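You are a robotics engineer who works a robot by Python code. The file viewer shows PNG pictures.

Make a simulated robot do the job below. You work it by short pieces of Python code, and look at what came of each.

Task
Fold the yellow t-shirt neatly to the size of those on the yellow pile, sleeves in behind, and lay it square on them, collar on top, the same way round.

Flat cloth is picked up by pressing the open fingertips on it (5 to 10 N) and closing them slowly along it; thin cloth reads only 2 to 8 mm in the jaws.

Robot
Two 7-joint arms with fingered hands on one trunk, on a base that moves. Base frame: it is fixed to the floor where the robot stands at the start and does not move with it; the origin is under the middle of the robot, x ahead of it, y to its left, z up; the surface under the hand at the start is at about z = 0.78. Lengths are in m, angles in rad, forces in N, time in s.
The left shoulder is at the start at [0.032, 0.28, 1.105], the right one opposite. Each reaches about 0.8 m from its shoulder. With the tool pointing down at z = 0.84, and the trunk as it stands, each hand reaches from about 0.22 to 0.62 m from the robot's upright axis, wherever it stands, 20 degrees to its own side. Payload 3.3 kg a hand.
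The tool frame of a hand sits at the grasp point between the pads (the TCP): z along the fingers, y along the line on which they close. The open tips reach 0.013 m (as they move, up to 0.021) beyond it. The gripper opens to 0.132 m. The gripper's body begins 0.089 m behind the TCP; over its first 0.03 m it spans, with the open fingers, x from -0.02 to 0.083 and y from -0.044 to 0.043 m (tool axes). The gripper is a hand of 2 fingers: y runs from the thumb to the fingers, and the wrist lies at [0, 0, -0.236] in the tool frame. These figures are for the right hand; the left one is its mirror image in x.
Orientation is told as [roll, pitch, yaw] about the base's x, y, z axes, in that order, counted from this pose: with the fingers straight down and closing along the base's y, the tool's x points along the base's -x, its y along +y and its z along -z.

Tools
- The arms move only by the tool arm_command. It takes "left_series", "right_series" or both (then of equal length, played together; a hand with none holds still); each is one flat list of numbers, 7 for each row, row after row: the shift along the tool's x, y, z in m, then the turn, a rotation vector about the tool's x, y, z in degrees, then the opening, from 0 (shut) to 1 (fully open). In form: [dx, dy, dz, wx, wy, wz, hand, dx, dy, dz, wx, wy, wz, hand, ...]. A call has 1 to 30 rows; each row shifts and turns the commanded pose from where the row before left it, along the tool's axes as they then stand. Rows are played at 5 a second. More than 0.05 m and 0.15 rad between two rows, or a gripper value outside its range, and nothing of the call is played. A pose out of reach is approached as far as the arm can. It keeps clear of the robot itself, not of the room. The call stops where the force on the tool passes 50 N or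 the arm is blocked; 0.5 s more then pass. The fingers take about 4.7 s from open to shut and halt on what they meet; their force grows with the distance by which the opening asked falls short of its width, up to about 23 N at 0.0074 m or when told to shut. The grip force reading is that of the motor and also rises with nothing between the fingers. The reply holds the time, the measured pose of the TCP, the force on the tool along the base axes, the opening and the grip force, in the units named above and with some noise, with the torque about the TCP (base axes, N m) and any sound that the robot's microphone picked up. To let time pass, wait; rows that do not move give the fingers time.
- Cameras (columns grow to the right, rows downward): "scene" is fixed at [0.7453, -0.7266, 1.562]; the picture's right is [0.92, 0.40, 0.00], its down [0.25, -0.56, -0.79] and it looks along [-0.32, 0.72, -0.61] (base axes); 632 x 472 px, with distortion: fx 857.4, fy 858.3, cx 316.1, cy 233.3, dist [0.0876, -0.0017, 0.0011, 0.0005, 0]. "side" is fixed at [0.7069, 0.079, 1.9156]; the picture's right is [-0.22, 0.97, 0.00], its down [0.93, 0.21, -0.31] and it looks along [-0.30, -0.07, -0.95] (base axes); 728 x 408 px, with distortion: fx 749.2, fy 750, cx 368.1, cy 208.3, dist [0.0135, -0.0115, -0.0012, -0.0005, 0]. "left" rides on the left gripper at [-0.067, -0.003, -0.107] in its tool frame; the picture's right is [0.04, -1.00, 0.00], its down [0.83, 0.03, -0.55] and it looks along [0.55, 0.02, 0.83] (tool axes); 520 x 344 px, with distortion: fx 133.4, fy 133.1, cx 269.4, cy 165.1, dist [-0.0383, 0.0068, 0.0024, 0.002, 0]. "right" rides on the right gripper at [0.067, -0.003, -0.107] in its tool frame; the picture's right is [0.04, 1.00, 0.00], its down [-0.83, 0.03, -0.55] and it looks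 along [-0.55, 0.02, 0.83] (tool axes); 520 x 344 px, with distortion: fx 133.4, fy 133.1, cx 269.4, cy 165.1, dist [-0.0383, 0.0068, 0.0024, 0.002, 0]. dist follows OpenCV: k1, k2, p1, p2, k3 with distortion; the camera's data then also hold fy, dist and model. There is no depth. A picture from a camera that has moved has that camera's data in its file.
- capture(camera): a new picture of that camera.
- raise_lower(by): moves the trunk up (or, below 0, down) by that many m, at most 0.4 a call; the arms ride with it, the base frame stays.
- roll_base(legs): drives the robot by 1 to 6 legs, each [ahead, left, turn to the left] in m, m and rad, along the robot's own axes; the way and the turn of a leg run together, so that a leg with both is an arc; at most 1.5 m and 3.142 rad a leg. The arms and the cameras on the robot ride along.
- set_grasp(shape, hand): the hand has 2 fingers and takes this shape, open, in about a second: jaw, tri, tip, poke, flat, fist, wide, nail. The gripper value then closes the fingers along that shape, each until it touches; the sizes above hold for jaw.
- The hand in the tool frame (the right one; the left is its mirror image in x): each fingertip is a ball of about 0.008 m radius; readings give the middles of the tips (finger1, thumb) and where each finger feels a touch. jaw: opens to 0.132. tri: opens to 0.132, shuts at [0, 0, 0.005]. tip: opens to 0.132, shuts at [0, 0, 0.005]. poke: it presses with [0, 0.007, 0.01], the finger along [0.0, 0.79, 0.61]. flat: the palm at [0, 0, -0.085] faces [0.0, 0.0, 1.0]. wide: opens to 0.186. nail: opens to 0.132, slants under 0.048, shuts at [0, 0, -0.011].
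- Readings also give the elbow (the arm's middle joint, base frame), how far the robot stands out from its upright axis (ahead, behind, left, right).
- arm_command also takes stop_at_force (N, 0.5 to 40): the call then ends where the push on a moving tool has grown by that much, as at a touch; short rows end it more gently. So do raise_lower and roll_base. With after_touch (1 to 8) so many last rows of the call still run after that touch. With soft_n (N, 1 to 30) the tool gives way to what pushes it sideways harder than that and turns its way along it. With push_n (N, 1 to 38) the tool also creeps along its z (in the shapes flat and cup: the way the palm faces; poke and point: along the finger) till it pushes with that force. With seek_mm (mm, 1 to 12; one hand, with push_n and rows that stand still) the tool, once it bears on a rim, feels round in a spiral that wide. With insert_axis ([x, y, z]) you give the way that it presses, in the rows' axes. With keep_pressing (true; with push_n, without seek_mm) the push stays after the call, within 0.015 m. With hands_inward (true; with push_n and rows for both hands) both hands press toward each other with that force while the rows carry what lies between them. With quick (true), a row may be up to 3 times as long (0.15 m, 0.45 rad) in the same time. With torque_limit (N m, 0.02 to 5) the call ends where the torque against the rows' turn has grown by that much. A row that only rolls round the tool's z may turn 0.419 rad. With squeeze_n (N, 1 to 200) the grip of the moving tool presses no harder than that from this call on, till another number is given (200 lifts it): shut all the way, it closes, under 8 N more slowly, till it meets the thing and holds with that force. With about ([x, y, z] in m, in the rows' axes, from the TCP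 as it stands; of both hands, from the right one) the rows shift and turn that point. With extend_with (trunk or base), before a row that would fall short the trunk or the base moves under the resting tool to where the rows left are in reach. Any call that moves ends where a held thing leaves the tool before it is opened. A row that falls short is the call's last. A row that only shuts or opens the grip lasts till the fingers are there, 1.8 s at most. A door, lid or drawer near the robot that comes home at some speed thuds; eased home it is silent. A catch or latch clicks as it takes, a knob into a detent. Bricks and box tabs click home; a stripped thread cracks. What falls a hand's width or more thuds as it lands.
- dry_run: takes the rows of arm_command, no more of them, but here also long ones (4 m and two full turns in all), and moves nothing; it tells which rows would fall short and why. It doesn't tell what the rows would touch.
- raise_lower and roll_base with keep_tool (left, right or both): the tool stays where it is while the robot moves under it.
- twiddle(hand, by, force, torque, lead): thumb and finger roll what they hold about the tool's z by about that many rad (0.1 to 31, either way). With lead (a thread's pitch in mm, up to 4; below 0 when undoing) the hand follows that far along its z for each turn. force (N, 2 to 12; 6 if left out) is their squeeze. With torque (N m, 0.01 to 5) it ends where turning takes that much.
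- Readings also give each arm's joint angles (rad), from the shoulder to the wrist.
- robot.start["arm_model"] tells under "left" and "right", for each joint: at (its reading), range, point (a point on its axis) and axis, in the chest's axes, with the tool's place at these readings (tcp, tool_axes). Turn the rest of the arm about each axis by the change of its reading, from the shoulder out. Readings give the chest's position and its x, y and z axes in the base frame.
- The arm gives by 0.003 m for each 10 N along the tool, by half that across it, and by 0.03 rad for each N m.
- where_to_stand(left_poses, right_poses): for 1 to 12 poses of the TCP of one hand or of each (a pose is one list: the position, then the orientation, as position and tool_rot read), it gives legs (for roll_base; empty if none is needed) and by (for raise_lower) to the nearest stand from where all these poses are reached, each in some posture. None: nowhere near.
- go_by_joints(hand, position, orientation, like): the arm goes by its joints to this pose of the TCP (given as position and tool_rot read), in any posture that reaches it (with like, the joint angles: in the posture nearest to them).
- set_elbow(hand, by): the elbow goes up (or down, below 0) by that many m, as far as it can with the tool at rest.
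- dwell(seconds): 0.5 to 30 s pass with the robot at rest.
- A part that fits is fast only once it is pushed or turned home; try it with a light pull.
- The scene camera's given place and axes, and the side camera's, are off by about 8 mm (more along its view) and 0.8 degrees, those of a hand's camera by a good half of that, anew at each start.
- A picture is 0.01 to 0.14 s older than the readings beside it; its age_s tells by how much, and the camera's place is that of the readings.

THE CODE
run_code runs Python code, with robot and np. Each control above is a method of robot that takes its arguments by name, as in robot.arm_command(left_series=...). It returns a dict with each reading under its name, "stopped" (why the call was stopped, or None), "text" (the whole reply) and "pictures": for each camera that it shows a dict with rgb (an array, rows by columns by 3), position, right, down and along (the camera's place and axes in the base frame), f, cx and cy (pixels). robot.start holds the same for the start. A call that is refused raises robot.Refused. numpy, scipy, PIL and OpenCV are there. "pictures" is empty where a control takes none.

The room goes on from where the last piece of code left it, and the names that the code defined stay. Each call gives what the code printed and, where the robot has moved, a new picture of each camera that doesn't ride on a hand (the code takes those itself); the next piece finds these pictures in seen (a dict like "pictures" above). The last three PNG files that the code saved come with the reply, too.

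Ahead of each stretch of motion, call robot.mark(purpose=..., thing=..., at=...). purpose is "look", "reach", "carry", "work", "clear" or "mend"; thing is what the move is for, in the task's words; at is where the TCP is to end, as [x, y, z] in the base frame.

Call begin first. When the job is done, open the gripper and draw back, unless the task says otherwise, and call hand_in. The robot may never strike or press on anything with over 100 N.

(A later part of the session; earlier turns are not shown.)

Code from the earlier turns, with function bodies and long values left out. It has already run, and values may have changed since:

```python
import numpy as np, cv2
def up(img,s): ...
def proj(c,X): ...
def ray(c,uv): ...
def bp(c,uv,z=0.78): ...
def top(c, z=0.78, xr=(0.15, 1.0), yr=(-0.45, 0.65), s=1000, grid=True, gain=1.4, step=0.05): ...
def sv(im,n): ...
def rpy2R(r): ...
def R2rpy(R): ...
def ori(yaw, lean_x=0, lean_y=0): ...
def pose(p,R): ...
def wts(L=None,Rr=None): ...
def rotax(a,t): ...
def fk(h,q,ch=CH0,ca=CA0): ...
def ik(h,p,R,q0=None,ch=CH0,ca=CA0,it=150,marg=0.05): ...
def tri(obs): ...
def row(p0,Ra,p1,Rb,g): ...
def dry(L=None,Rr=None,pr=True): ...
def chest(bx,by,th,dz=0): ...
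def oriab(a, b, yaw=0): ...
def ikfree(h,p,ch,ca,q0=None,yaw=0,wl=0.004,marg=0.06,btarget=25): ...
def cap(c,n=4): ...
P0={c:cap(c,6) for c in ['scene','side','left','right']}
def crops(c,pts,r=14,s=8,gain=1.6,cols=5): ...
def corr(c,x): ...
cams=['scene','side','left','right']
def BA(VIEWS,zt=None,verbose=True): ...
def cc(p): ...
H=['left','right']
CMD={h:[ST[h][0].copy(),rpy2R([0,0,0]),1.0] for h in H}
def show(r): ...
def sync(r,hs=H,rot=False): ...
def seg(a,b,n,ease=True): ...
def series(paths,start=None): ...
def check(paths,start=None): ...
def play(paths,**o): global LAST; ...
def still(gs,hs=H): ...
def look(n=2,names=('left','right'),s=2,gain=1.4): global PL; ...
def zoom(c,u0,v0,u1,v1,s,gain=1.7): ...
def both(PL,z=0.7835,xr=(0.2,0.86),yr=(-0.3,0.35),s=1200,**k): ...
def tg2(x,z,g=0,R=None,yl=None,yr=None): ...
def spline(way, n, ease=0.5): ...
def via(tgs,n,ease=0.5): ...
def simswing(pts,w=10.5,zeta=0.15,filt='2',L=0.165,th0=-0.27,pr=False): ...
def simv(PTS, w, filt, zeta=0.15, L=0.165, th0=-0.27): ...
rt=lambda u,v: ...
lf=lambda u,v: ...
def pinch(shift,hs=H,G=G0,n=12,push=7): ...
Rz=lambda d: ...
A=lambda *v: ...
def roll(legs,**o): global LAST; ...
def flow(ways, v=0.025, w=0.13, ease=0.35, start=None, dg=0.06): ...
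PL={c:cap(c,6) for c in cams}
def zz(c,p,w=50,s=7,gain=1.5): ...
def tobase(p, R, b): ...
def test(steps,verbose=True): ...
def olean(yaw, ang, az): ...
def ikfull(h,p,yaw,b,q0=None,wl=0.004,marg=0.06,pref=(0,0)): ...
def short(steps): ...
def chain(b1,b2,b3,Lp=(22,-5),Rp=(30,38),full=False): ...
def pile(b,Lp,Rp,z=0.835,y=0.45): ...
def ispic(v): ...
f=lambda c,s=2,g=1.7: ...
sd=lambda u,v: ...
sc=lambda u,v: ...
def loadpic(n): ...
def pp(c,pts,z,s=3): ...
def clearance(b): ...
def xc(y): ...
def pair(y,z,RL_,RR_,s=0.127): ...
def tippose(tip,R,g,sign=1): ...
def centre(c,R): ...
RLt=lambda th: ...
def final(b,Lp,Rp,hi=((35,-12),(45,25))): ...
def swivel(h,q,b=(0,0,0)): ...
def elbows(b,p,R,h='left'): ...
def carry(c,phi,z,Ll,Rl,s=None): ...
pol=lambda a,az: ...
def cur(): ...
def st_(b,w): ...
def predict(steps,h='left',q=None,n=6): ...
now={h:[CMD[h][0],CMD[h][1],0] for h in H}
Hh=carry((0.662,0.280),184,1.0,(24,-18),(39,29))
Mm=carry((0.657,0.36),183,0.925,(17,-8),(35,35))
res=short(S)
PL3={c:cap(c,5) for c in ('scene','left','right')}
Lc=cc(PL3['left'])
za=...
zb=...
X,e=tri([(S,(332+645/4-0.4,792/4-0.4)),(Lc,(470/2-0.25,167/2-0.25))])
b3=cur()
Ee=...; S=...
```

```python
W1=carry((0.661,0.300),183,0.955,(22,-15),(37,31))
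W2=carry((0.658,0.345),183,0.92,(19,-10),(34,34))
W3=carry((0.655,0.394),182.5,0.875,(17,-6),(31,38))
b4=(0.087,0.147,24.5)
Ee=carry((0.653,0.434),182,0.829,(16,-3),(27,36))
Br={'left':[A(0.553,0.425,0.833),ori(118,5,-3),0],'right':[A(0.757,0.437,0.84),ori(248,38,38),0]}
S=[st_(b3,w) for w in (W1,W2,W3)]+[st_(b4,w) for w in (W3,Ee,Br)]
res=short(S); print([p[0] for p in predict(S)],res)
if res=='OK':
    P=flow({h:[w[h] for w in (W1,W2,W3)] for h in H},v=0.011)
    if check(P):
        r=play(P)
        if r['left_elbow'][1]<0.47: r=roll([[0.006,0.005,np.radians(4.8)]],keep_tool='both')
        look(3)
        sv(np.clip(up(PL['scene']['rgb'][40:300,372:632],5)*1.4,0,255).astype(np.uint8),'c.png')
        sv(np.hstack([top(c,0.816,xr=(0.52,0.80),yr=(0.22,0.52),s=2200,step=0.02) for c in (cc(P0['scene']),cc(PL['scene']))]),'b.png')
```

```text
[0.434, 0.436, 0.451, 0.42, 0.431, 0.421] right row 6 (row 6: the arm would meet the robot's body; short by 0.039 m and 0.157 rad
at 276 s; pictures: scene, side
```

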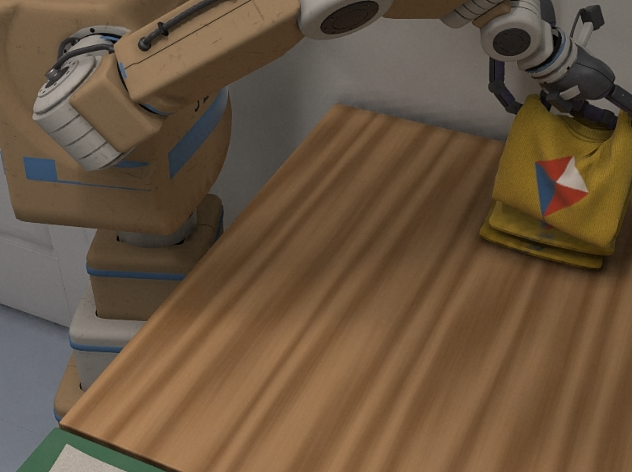

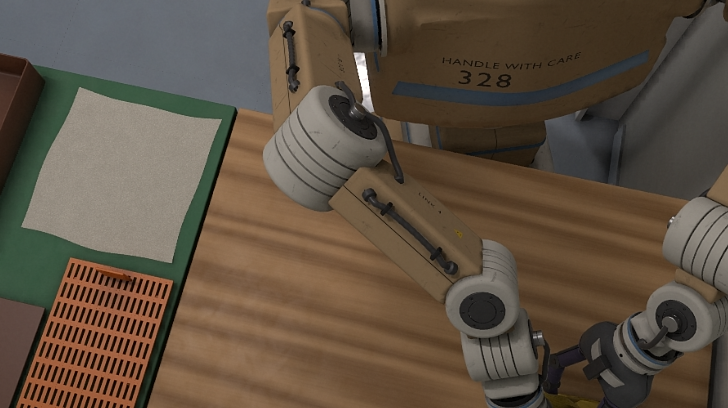

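```python
P=flow({h:[w[h] for w in (W1,W2,W3)] for h in H},v=0.011)
if check(P):
    r=play(P)
    if r['left_elbow'][1]<0.475: r=roll([[0.006,0.005,np.radians(5.0)]],keep_tool='both')
    look(3)
    sv(np.clip(up(PL['scene']['rgb'][40:300,372:632],5)*1.4,0,255).astype(np.uint8),'c.png')
    sv(np.hstack([top(c,0.816,xr=(0.52,0.80),yr=(0.22,0.52),s=2200,step=0.02) for c in (cc(P0['scene']),cc(PL['scene']))]),'b.png')
```

```text
left_series 19 max step 0.0112 0.019
right_series 19 max step 0.0113 0.014
every row is in reach
stopped None clock 280.6
left [0.5977 0.3925 0.8745] [-0.216  0.236  2.04 ] F [0.4, 0.0, 0.2] gap 0.0097 grip 10.5 tips [[-0.0001, 0.0062, 0.0032], [0.0001, -0.0117, 0.0043]]
    q [1.897, -0.093, -1.981, 0.808, -1.1, 0.408, -0.407] elbow [0.298, 0.465, 1.17] cmd err [-0.4  1.  -0.5]
right [0.7129 0.3967 0.8757] [ 0.335  0.801 -1.805] F [-0.5, -0.2, -0.7] gap 0.0126 grip 22.9 tips [[0.0007, 0.0081, 0.002], [0.0, -0.0099, 0.002]]
    q [1.81, -0.166, -2.332, 0.813, -0.363, 0.08, -2.621] elbow [0.454, 0.055, 1.137] cmd err [1.  0.2 0.7]
[0.0835, 0.1413, 0.36] [0.1017, 0.1489, 1.1049] [0.7, 0.29, 0.34, 0.34]
stopped None clock 281.9
left [0.5983 0.392  0.8752] [-0.218  0.234  2.046] F [0.2, 0.0, 0.1] gap 0.0097 grip 10.2 tips [[-0.0001, 0.0062, 0.0032], [0.0001, -0.0117, 0.0043]]
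    q [1.883, -0.26, -2.082, 0.606, -1.068, 0.548, -0.442] elbow [0.289, 0.436, 1.161] cmd err [0. 0. 0.]
right [0.7127 0.3958 0.8754] [ 0.334  0.803 -1.81 ] F [-0.6, -0.2, -0.6] gap 0.0126 grip 23.5 tips [[0.0007, 0.0081, 0.002], [0.0, -0.0099, 0.002]]
    q [1.874, -0.03, -2.321, 1.042, -0.372, -0.045, -2.585] elbow [0.481, 0.048, 1.156] cmd err [0. 0. 0.]
[0.0873, 0.1484, 0.423] [0.104, 0.1544, 1.1049] [0.7, 0.28, 0.34, 0.34]
at 282 s; pictures: scene, side, a.png, c.png, b.png
```

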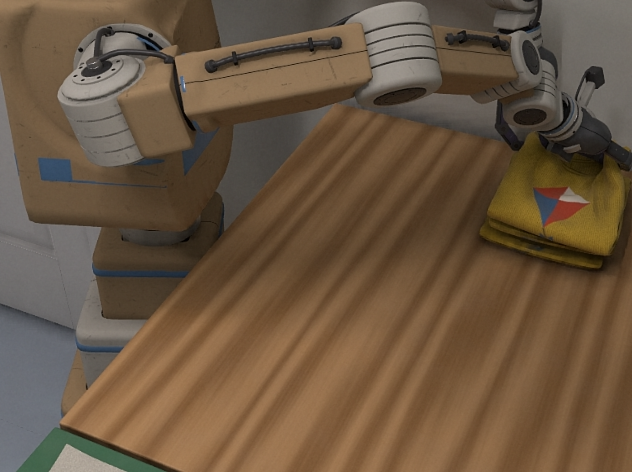

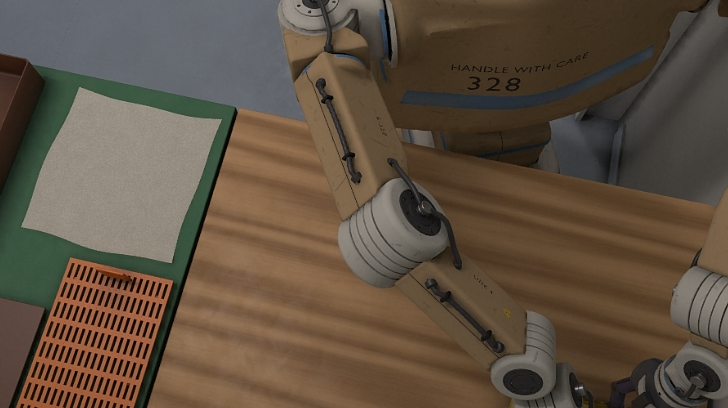

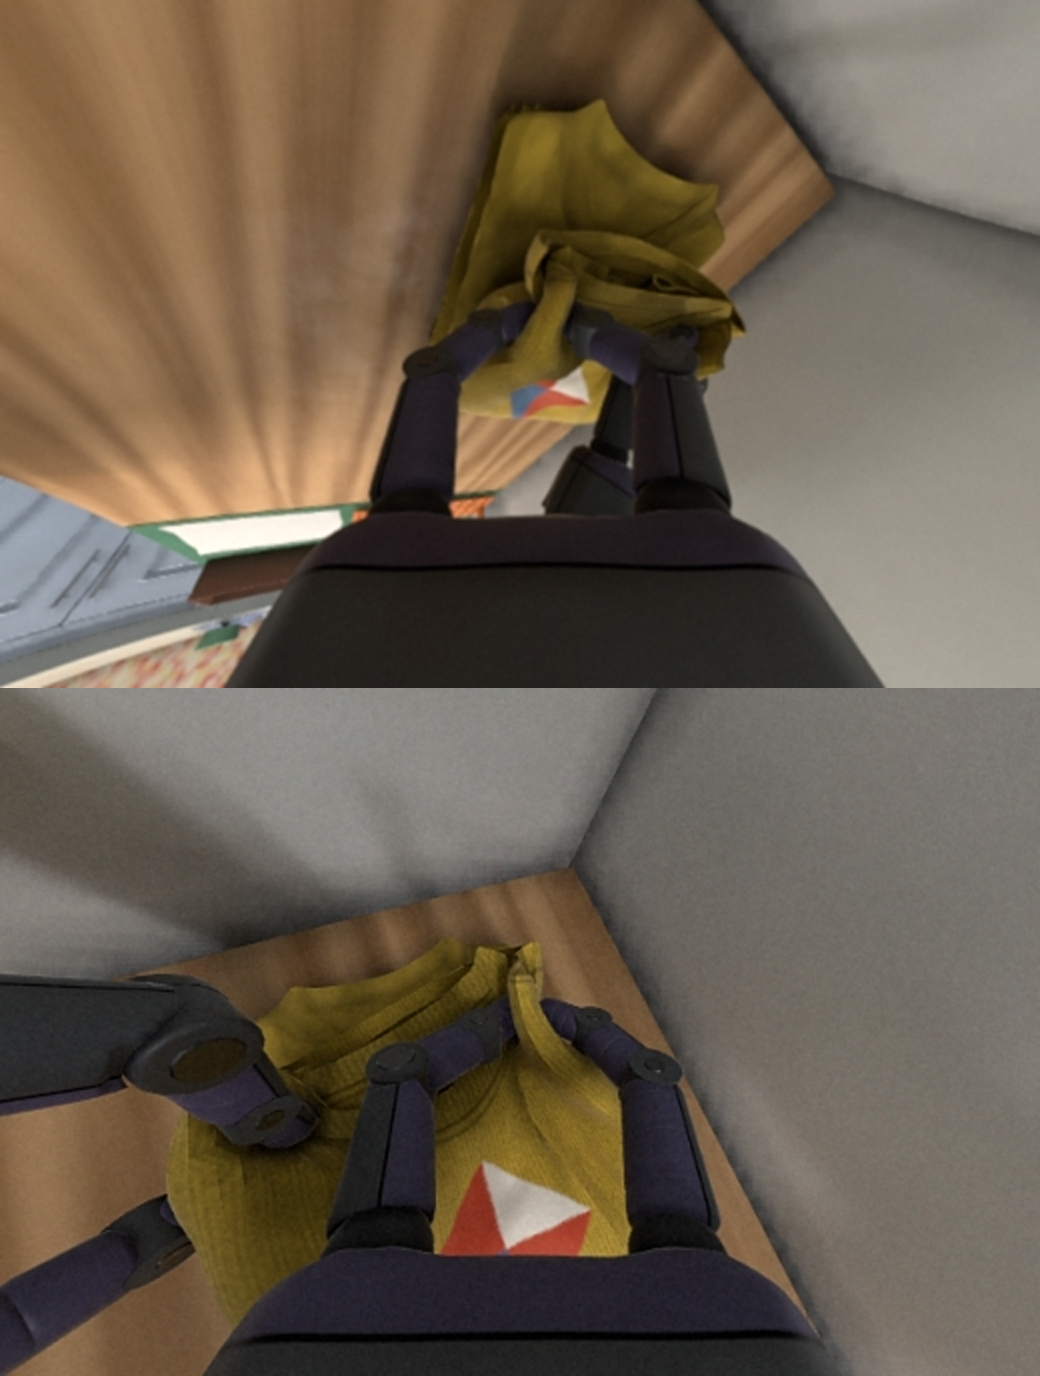

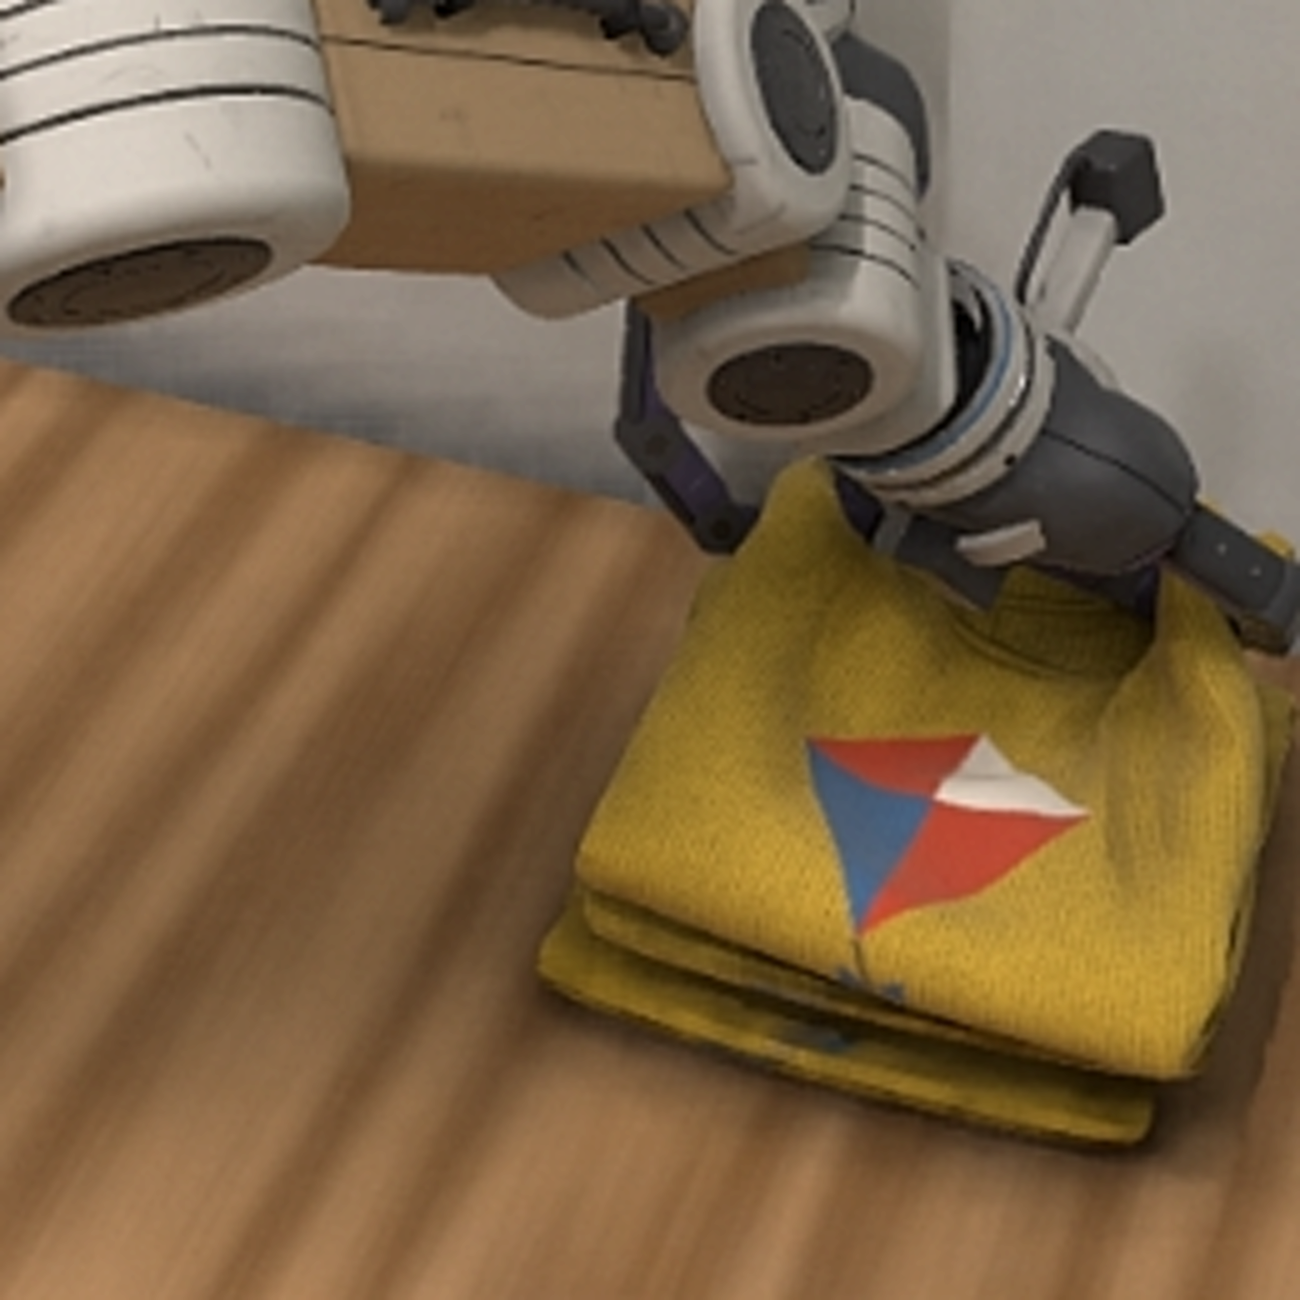

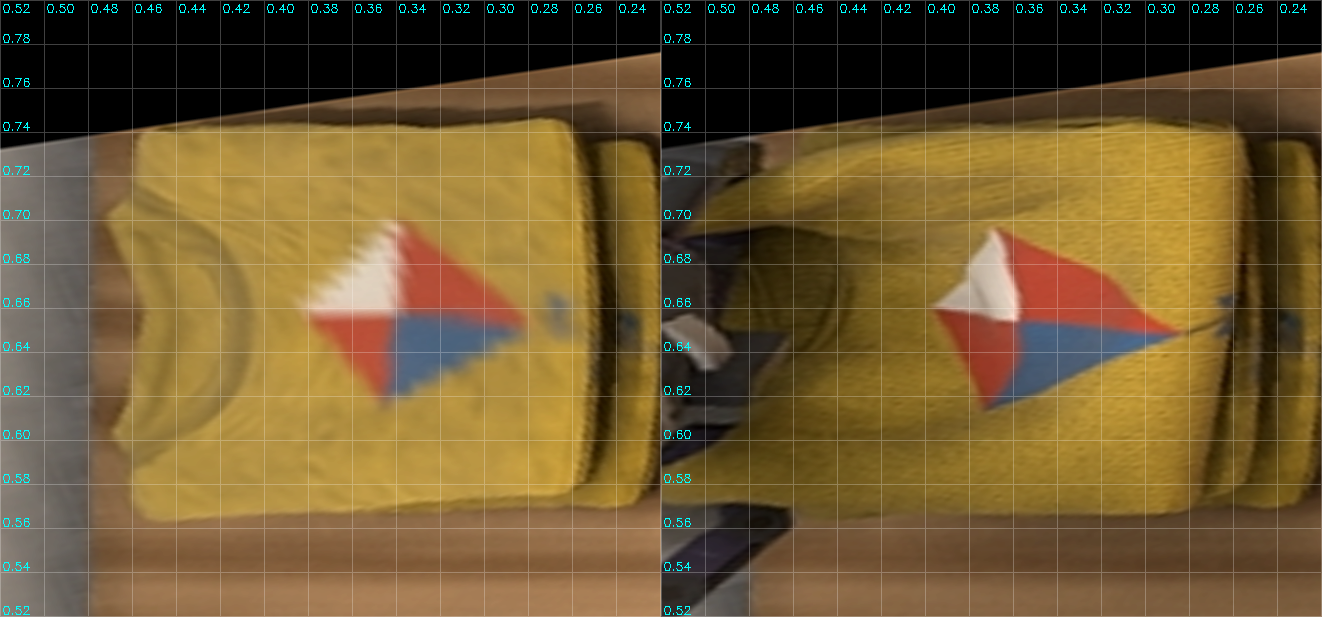

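```python
b4=cur()
W4=carry((0.654,0.421),181.5,0.85,(16,-4),(28,36))
Ee=carry((0.653,0.436),181,0.831,(16,-3),(27,36))
S=[st_(b4,w) for w in (W4,Ee)]
print([p[0] for p in predict(S)])
P=flow({h:[w[h] for w in (W4,Ee)] for h in H},v=0.008)
if check(P):
    r=play(P); look(3,gain=1.9)
    sv(np.clip(up(PL['scene']['rgb'][60:300,392:632],5)*1.5,0,255).astype(np.uint8),'c.png')
    sv(np.hstack([top(c,0.822,xr=(0.52,0.80),yr=(0.22,0.52),s=1800,step=0.02,gain=1.8) for c in (cc(PL['scene']),cc(PL['left']),cc(PL['right']))]),'b.png')
```

```text
[0.427, 0.435]
left_series 10 max step 0.0072 0.009
right_series 10 max step 0.0071 0.013
every row is in reach
stopped None clock 284.6
left [0.5966 0.4329 0.8359] [-0.234  0.171  2.019] F [0.0, -4.1, 9.1] gap 0.0101 grip 22.0 tips [[-0.0001, 0.0062, 0.0032], [0.0003, -0.0108, 0.0027]]
    q [1.799, -0.246, -2.21, 0.546, -1.0, 0.569, -0.508] elbow [0.292, 0.444, 1.135] cmd err [ 0.6 -2.1  4.9]
right [0.7121 0.4348 0.8379] [ 0.239  0.763 -1.873] F [-1.0, -5.2, 10.2] gap 0.0126 grip 22.9 tips [[0.0007, 0.0081, 0.002], [0.0, -0.0099, 0.002]]
    q [1.625, -0.297, -2.416, 0.403, -0.379, 0.302, -2.609] elbow [0.438, 0.11, 1.083] cmd err [ 2.1 -2.2  6.9]
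[0.0873, 0.1483, 0.421] [0.1018, 0.1523, 1.1052] [0.71, 0.29, 0.34, 0.35]
at 286 s; pictures: scene, side, a.png, c.png, b.png
```

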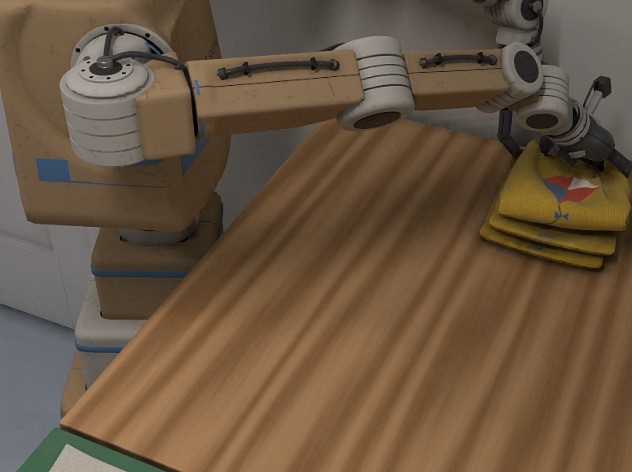

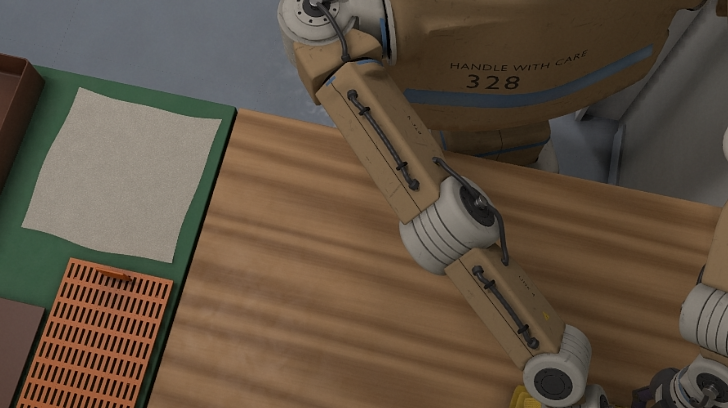

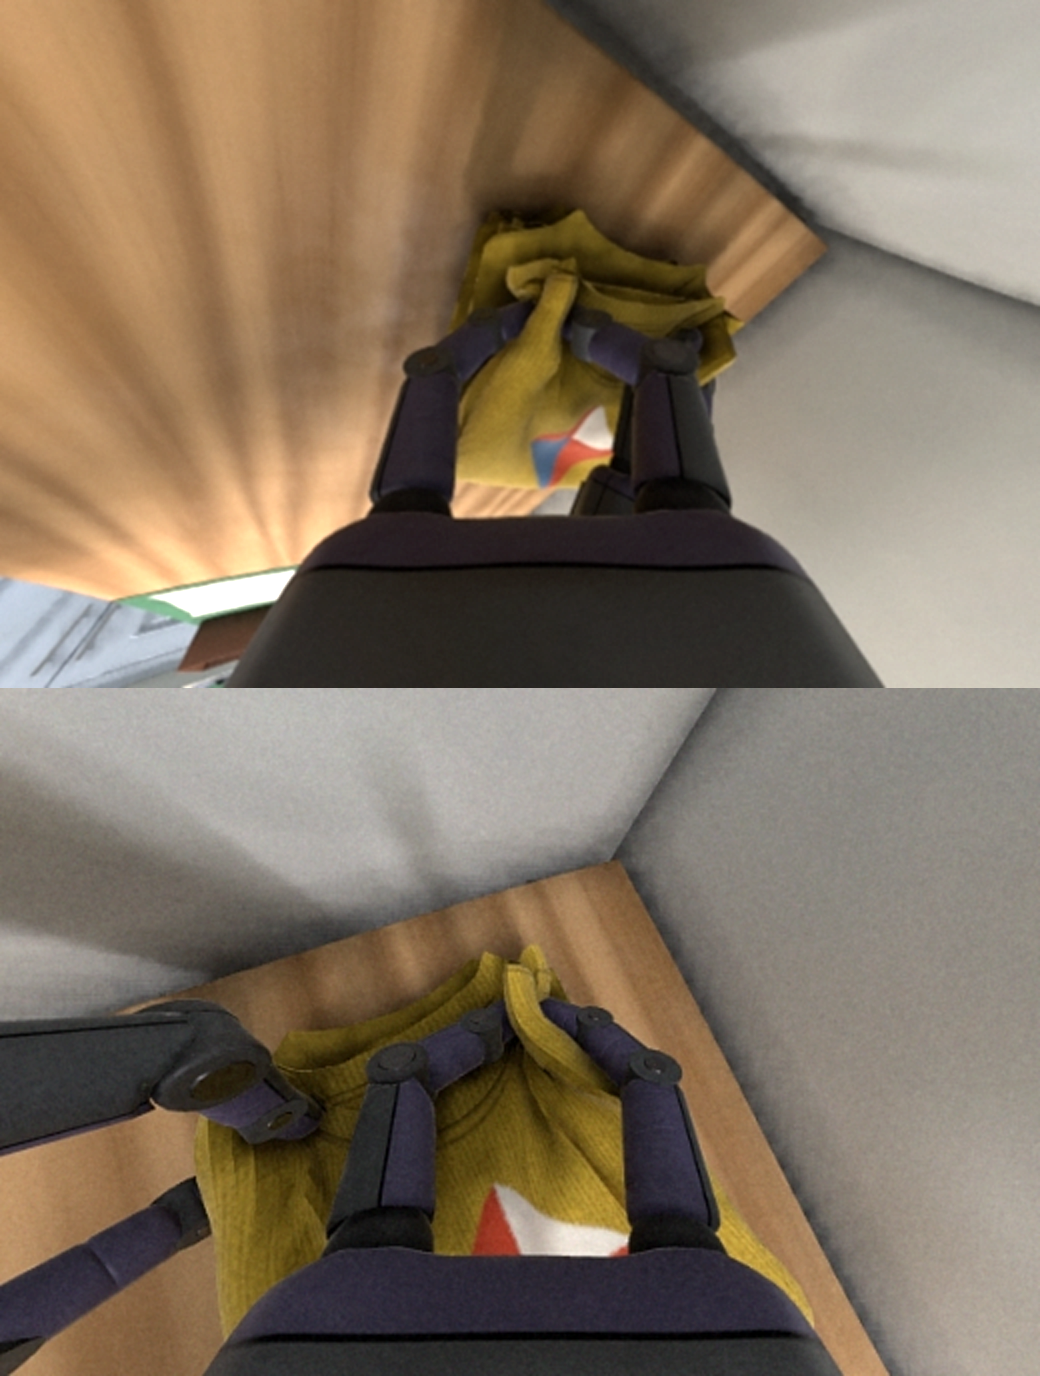

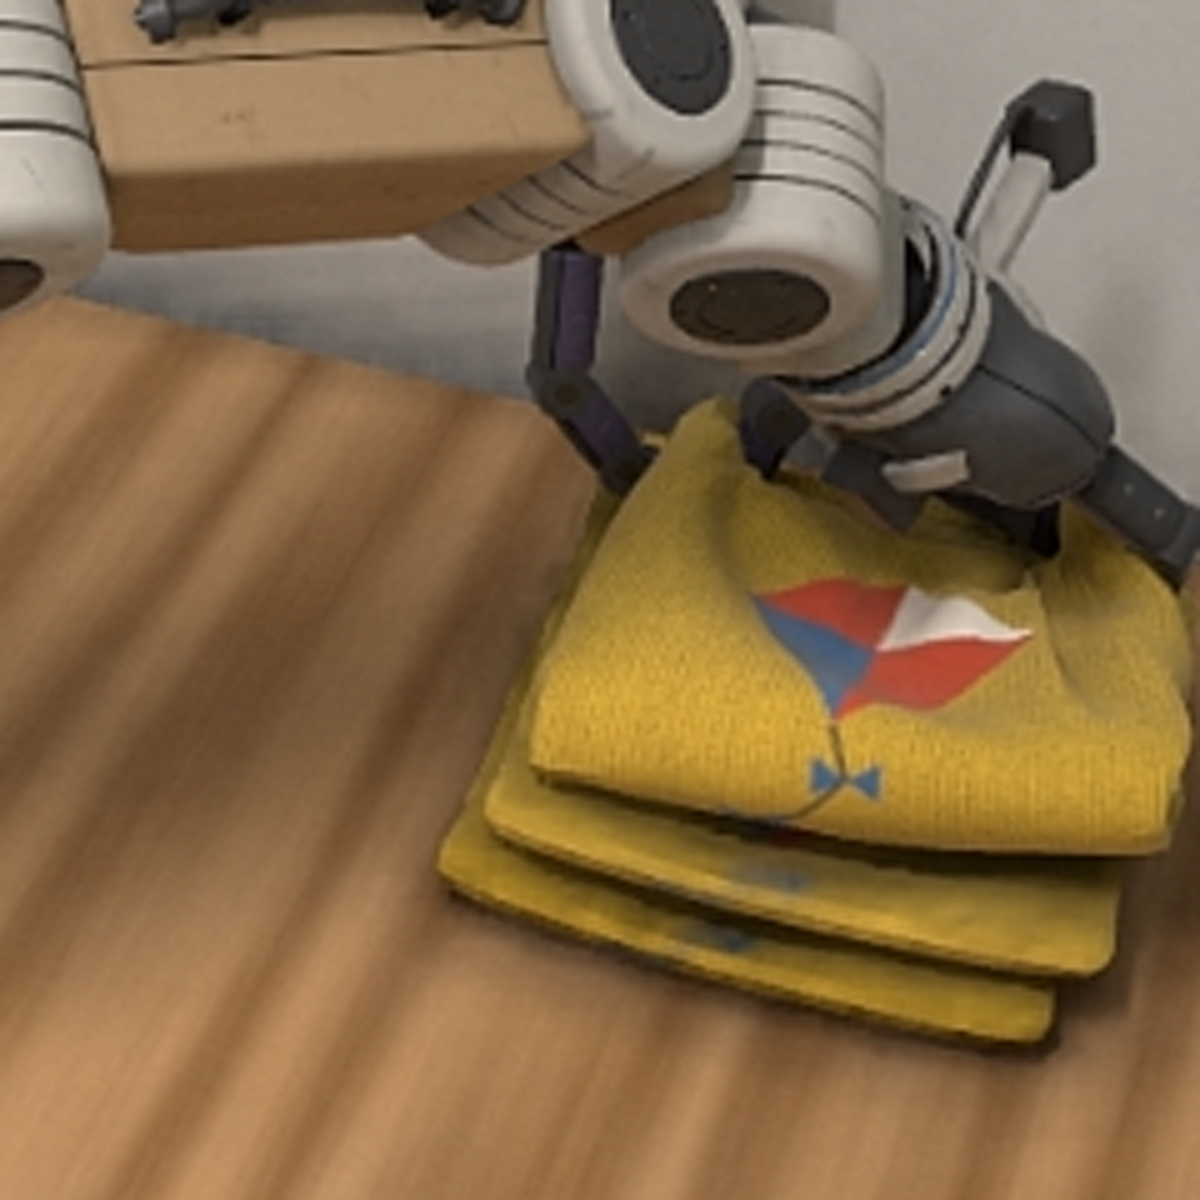

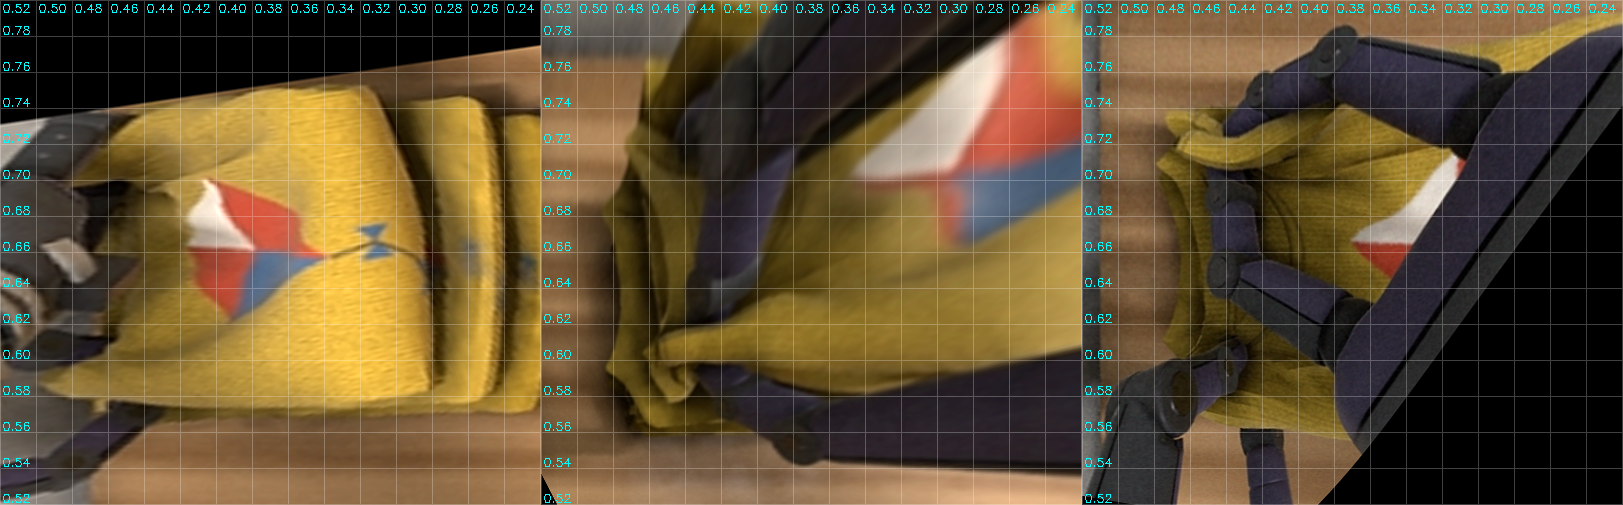

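```python
PL3={c:cap(c,6) for c in cams}
S=cc(PL3['scene']); Lc=cc(PL3['left']); Rc=cc(PL3['right']); D=cc(PL3['side'])
def crop(c,u0,v0,u1,v1,s,g): return np.clip(cv2.resize(c['rgb'][v0:v1,u0:u1].astype(np.float32),None,fx=s,fy=s,interpolation=cv2.INTER_CUBIC)*g,0,255).astype(np.uint8)
sv(crop(PL3['left'],200,90,390,260,7,2.4),'a.png')
sv(crop(PL3['scene'],462,120,632,280,8,1.7),'b.png')
sv(crop(PL3['side'],490,360,660,408,8,2.2),'c.png')
```

```text
at 294 s; pictures: a.png, b.png, c.png
```

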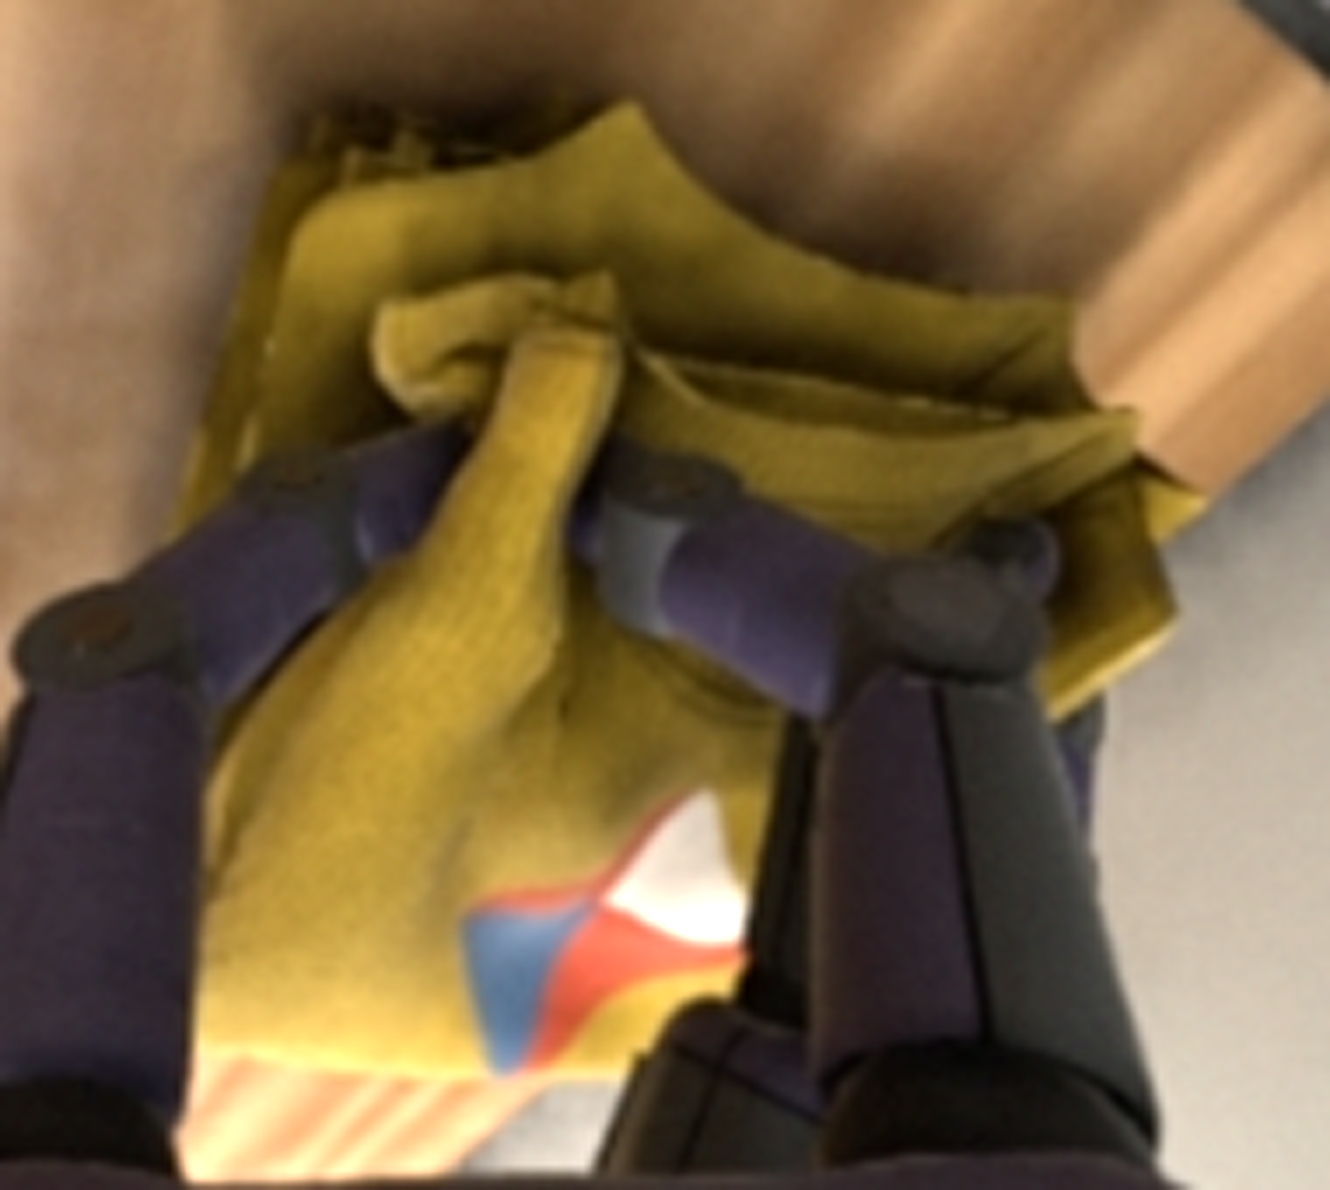

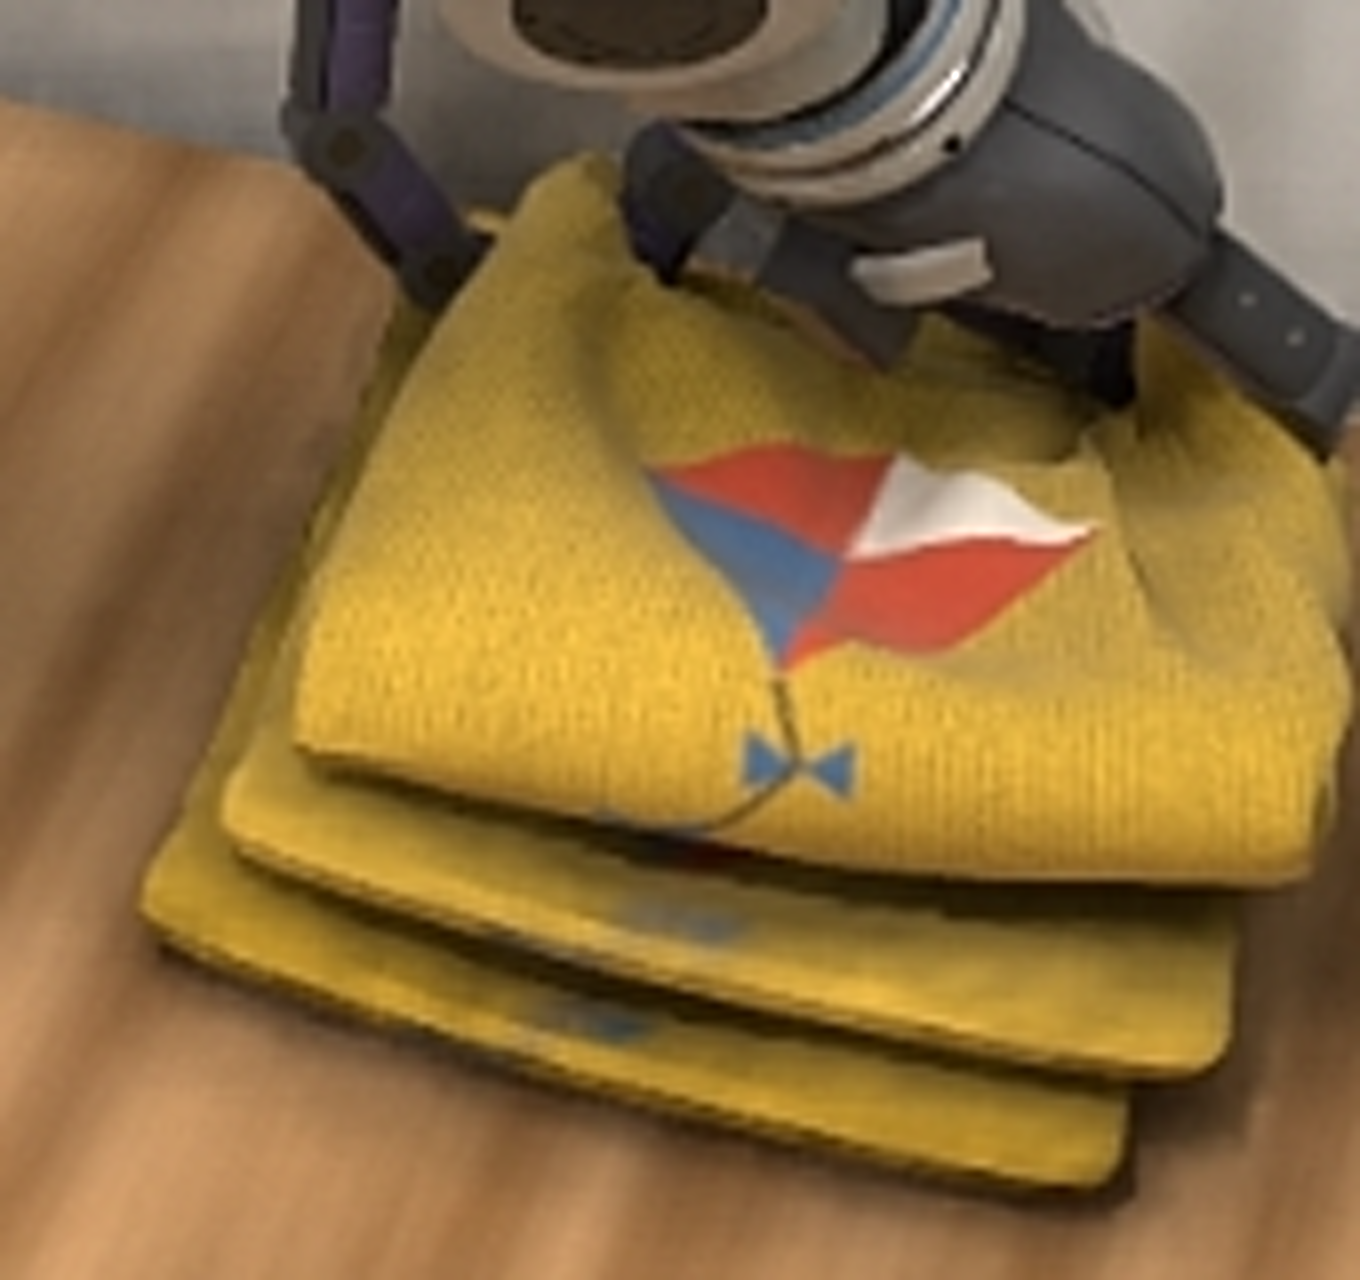

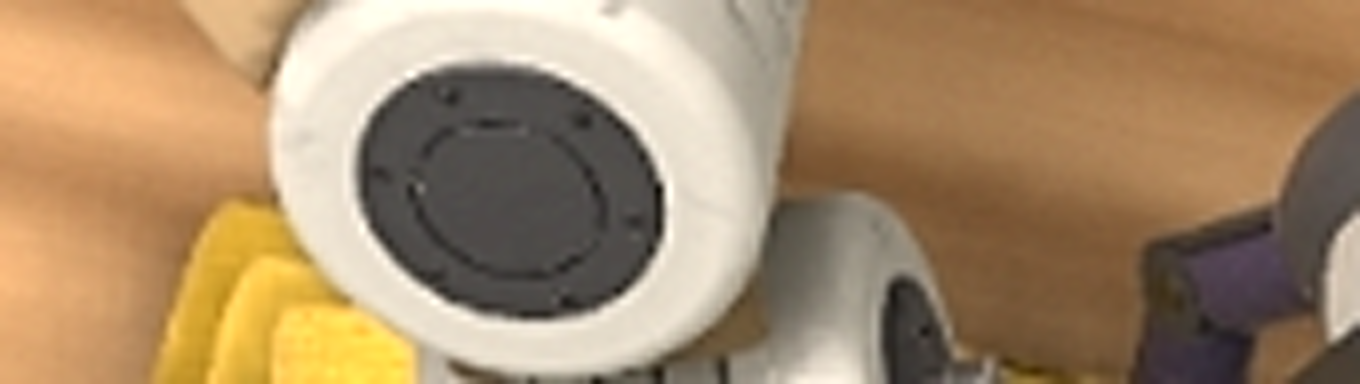

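```python
s8=lambda u,v:(462+u/8-0.44,120+v/8-0.44); l7=lambda u,v:(200+u/7-0.43,90+v/7-0.43); d8=lambda u,v:(490+u/8-0.44,360+v/8-0.44)
for nm,o in [('kite centre',[(S,s8(847,558)),(Lc,l7(598,902))]),('kite near',[(S,s8(645,470)),(Lc,l7(462,915))]),('kite tip',[(S,s8(780,678)),(Lc,l7(508,1075))]),('kite top',[(Rc,(496/2,(1184-688)/2)),(Lc,l7(705,790))]),
             ('shirt near fold corner',[(S,s8(298,735)),(D,d8(285,308))]),('pile top corner',[(S,s8(226,810)),(D,d8(255,262))]),('pile low corner',[(S,s8(143,900)),(D,d8(225,207))])]:
    X,e=tri(o); print(nm,np.round(X,3),e)
print(np.round(bp(S,[s8(1305,875)],0.825),3),np.round(bp(S,[s8(1305,875)],0.84),3))
print('pile collar tips',np.round(bp(Lc,[l7(632,102),l7(1072,300),l7(310,215)],0.812),3),np.round(bp(Lc,[l7(632,102),l7(1072,300),l7(310,215)],0.82),3))
print('my collar tips',np.round(bp(Lc,[l7(608,272),l7(1138,410)],0.84),3),np.round(bp(Rc,[(490/2,(952-688)/2)],0.84),3))
print(tri([(Lc,l7(1138,410)),(Rc,(490/2,(952-688)/2))]))
```

```text
kite centre [0.665 0.341 0.848] [array([ 0.1, -0. ]), array([-0.1, -0. ])]
kite near [0.628 0.347 0.853] [array([ 0.3, -0.1]), array([-0.3, -0.1])]
kite tip [0.665 0.284 0.861] [array([ 1.7, -0.5]), array([-1.3, -0.3])]
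kite top [0.67  0.379 0.845] [array([ 0. , -0.2]), array([-0.1,  0.1])]
shirt near fold corner [0.586 0.271 0.833] [array([-0.4, -0.1]), array([-0. ,  0.3])]
pile top corner [0.577 0.267 0.815] [array([0., 0.]), array([ 0. , -0.1])]
pile low corner [0.566 0.264 0.793] [array([0.2, 0.1]), array([ 0. , -0.2])]
[[0.752 0.313 0.825]] [[0.752 0.292 0.84 ]]
pile collar tips [[0.6   0.484 0.812]
 [0.697 0.486 0.812]
 [0.566 0.455 0.812]] [[0.596 0.485 0.82 ]
 [0.687 0.487 0.82 ]
 [0.564 0.458 0.82 ]]
my collar tips [[0.593 0.47  0.84 ]
 [0.691 0.479 0.84 ]] [[0.708 0.471 0.84 ]]
(array([0.71051046, 0.47614163, 0.82808091]), [array([-0.3,  0.1]), array([ 0. , -0.3])])
at 294 s; pictures: none, as the robot has not moved
```

```python
robot.mark(purpose='clear',thing='folded yellow t-shirt on the pile',at=[0.58,0.425,0.842])
P={}
for h,z in (('left',0.840),('right',0.841)):
    p,R,_=CMD[h]; p1=A(p[0],p[1]-0.001,z); tip=p1+R@np.array([0,-0.0085,0.005])
    P[h]=seg(CMD[h],[p1,R,0],2)+[tippose(tip,R,g,-1) for g in (0.04,0.08,0.12,0.16,0.20,0.24)]
if check(P):
    r=play(P); print([l for l in r['text'].split('\n') if 'touch' in l]); look(3,gain=2.0)
    sv(crop(PL['scene'],452,110,632,280,7,1.7),'c.png')
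    sv(np.hstack([top(c,0.828,xr=(0.52,0.80),yr=(0.22,0.52),s=1800,step=0.02,gain=1.8) for c in (cc(PL['scene']),cc(PL['left']),cc(PL['right']))]),'b.png')
```

```text
left_series 8 max step 0.0045 0.0
right_series 8 max step 0.005 0.0
every row is in reach
stopped None clock 295.9
left [0.5823 0.4272 0.8379] [-0.229  0.169  2.025] F [0.9, 0.4, 3.5] gap 0.0328 grip 0.1 tips [[0.0003, 0.0237, 0.0047], [-0.0001, -0.0237, 0.0047]]
    q [1.838, -0.147, -2.058, 0.768, -1.058, 0.398, -0.468] elbow [0.287, 0.47, 1.151] cmd err [-0.1  0.5  1.4]
right [0.7246 0.43   0.8455] [ 0.237  0.758 -1.873] F [-0.2, 0.2, -0.4] gap 0.0335 grip 0.1 tips [[-0.0004, 0.0239, 0.0043], [0.0, -0.0264, 0.005]]
    q [1.628, -0.29, -2.436, 0.358, -0.37, 0.36, -2.613] elbow [0.44, 0.108, 1.083] cmd err [0.7 1.1 1.8]
[0.0873, 0.1483, 0.423] [0.1037, 0.1548, 1.1049] [0.73, 0.28, 0.34, 0.34]
['left_touch: [[-0.0046, 0.0234, 0.0142], -]']
at 297 s; pictures: scene, side, a.png, c.png, b.png
```

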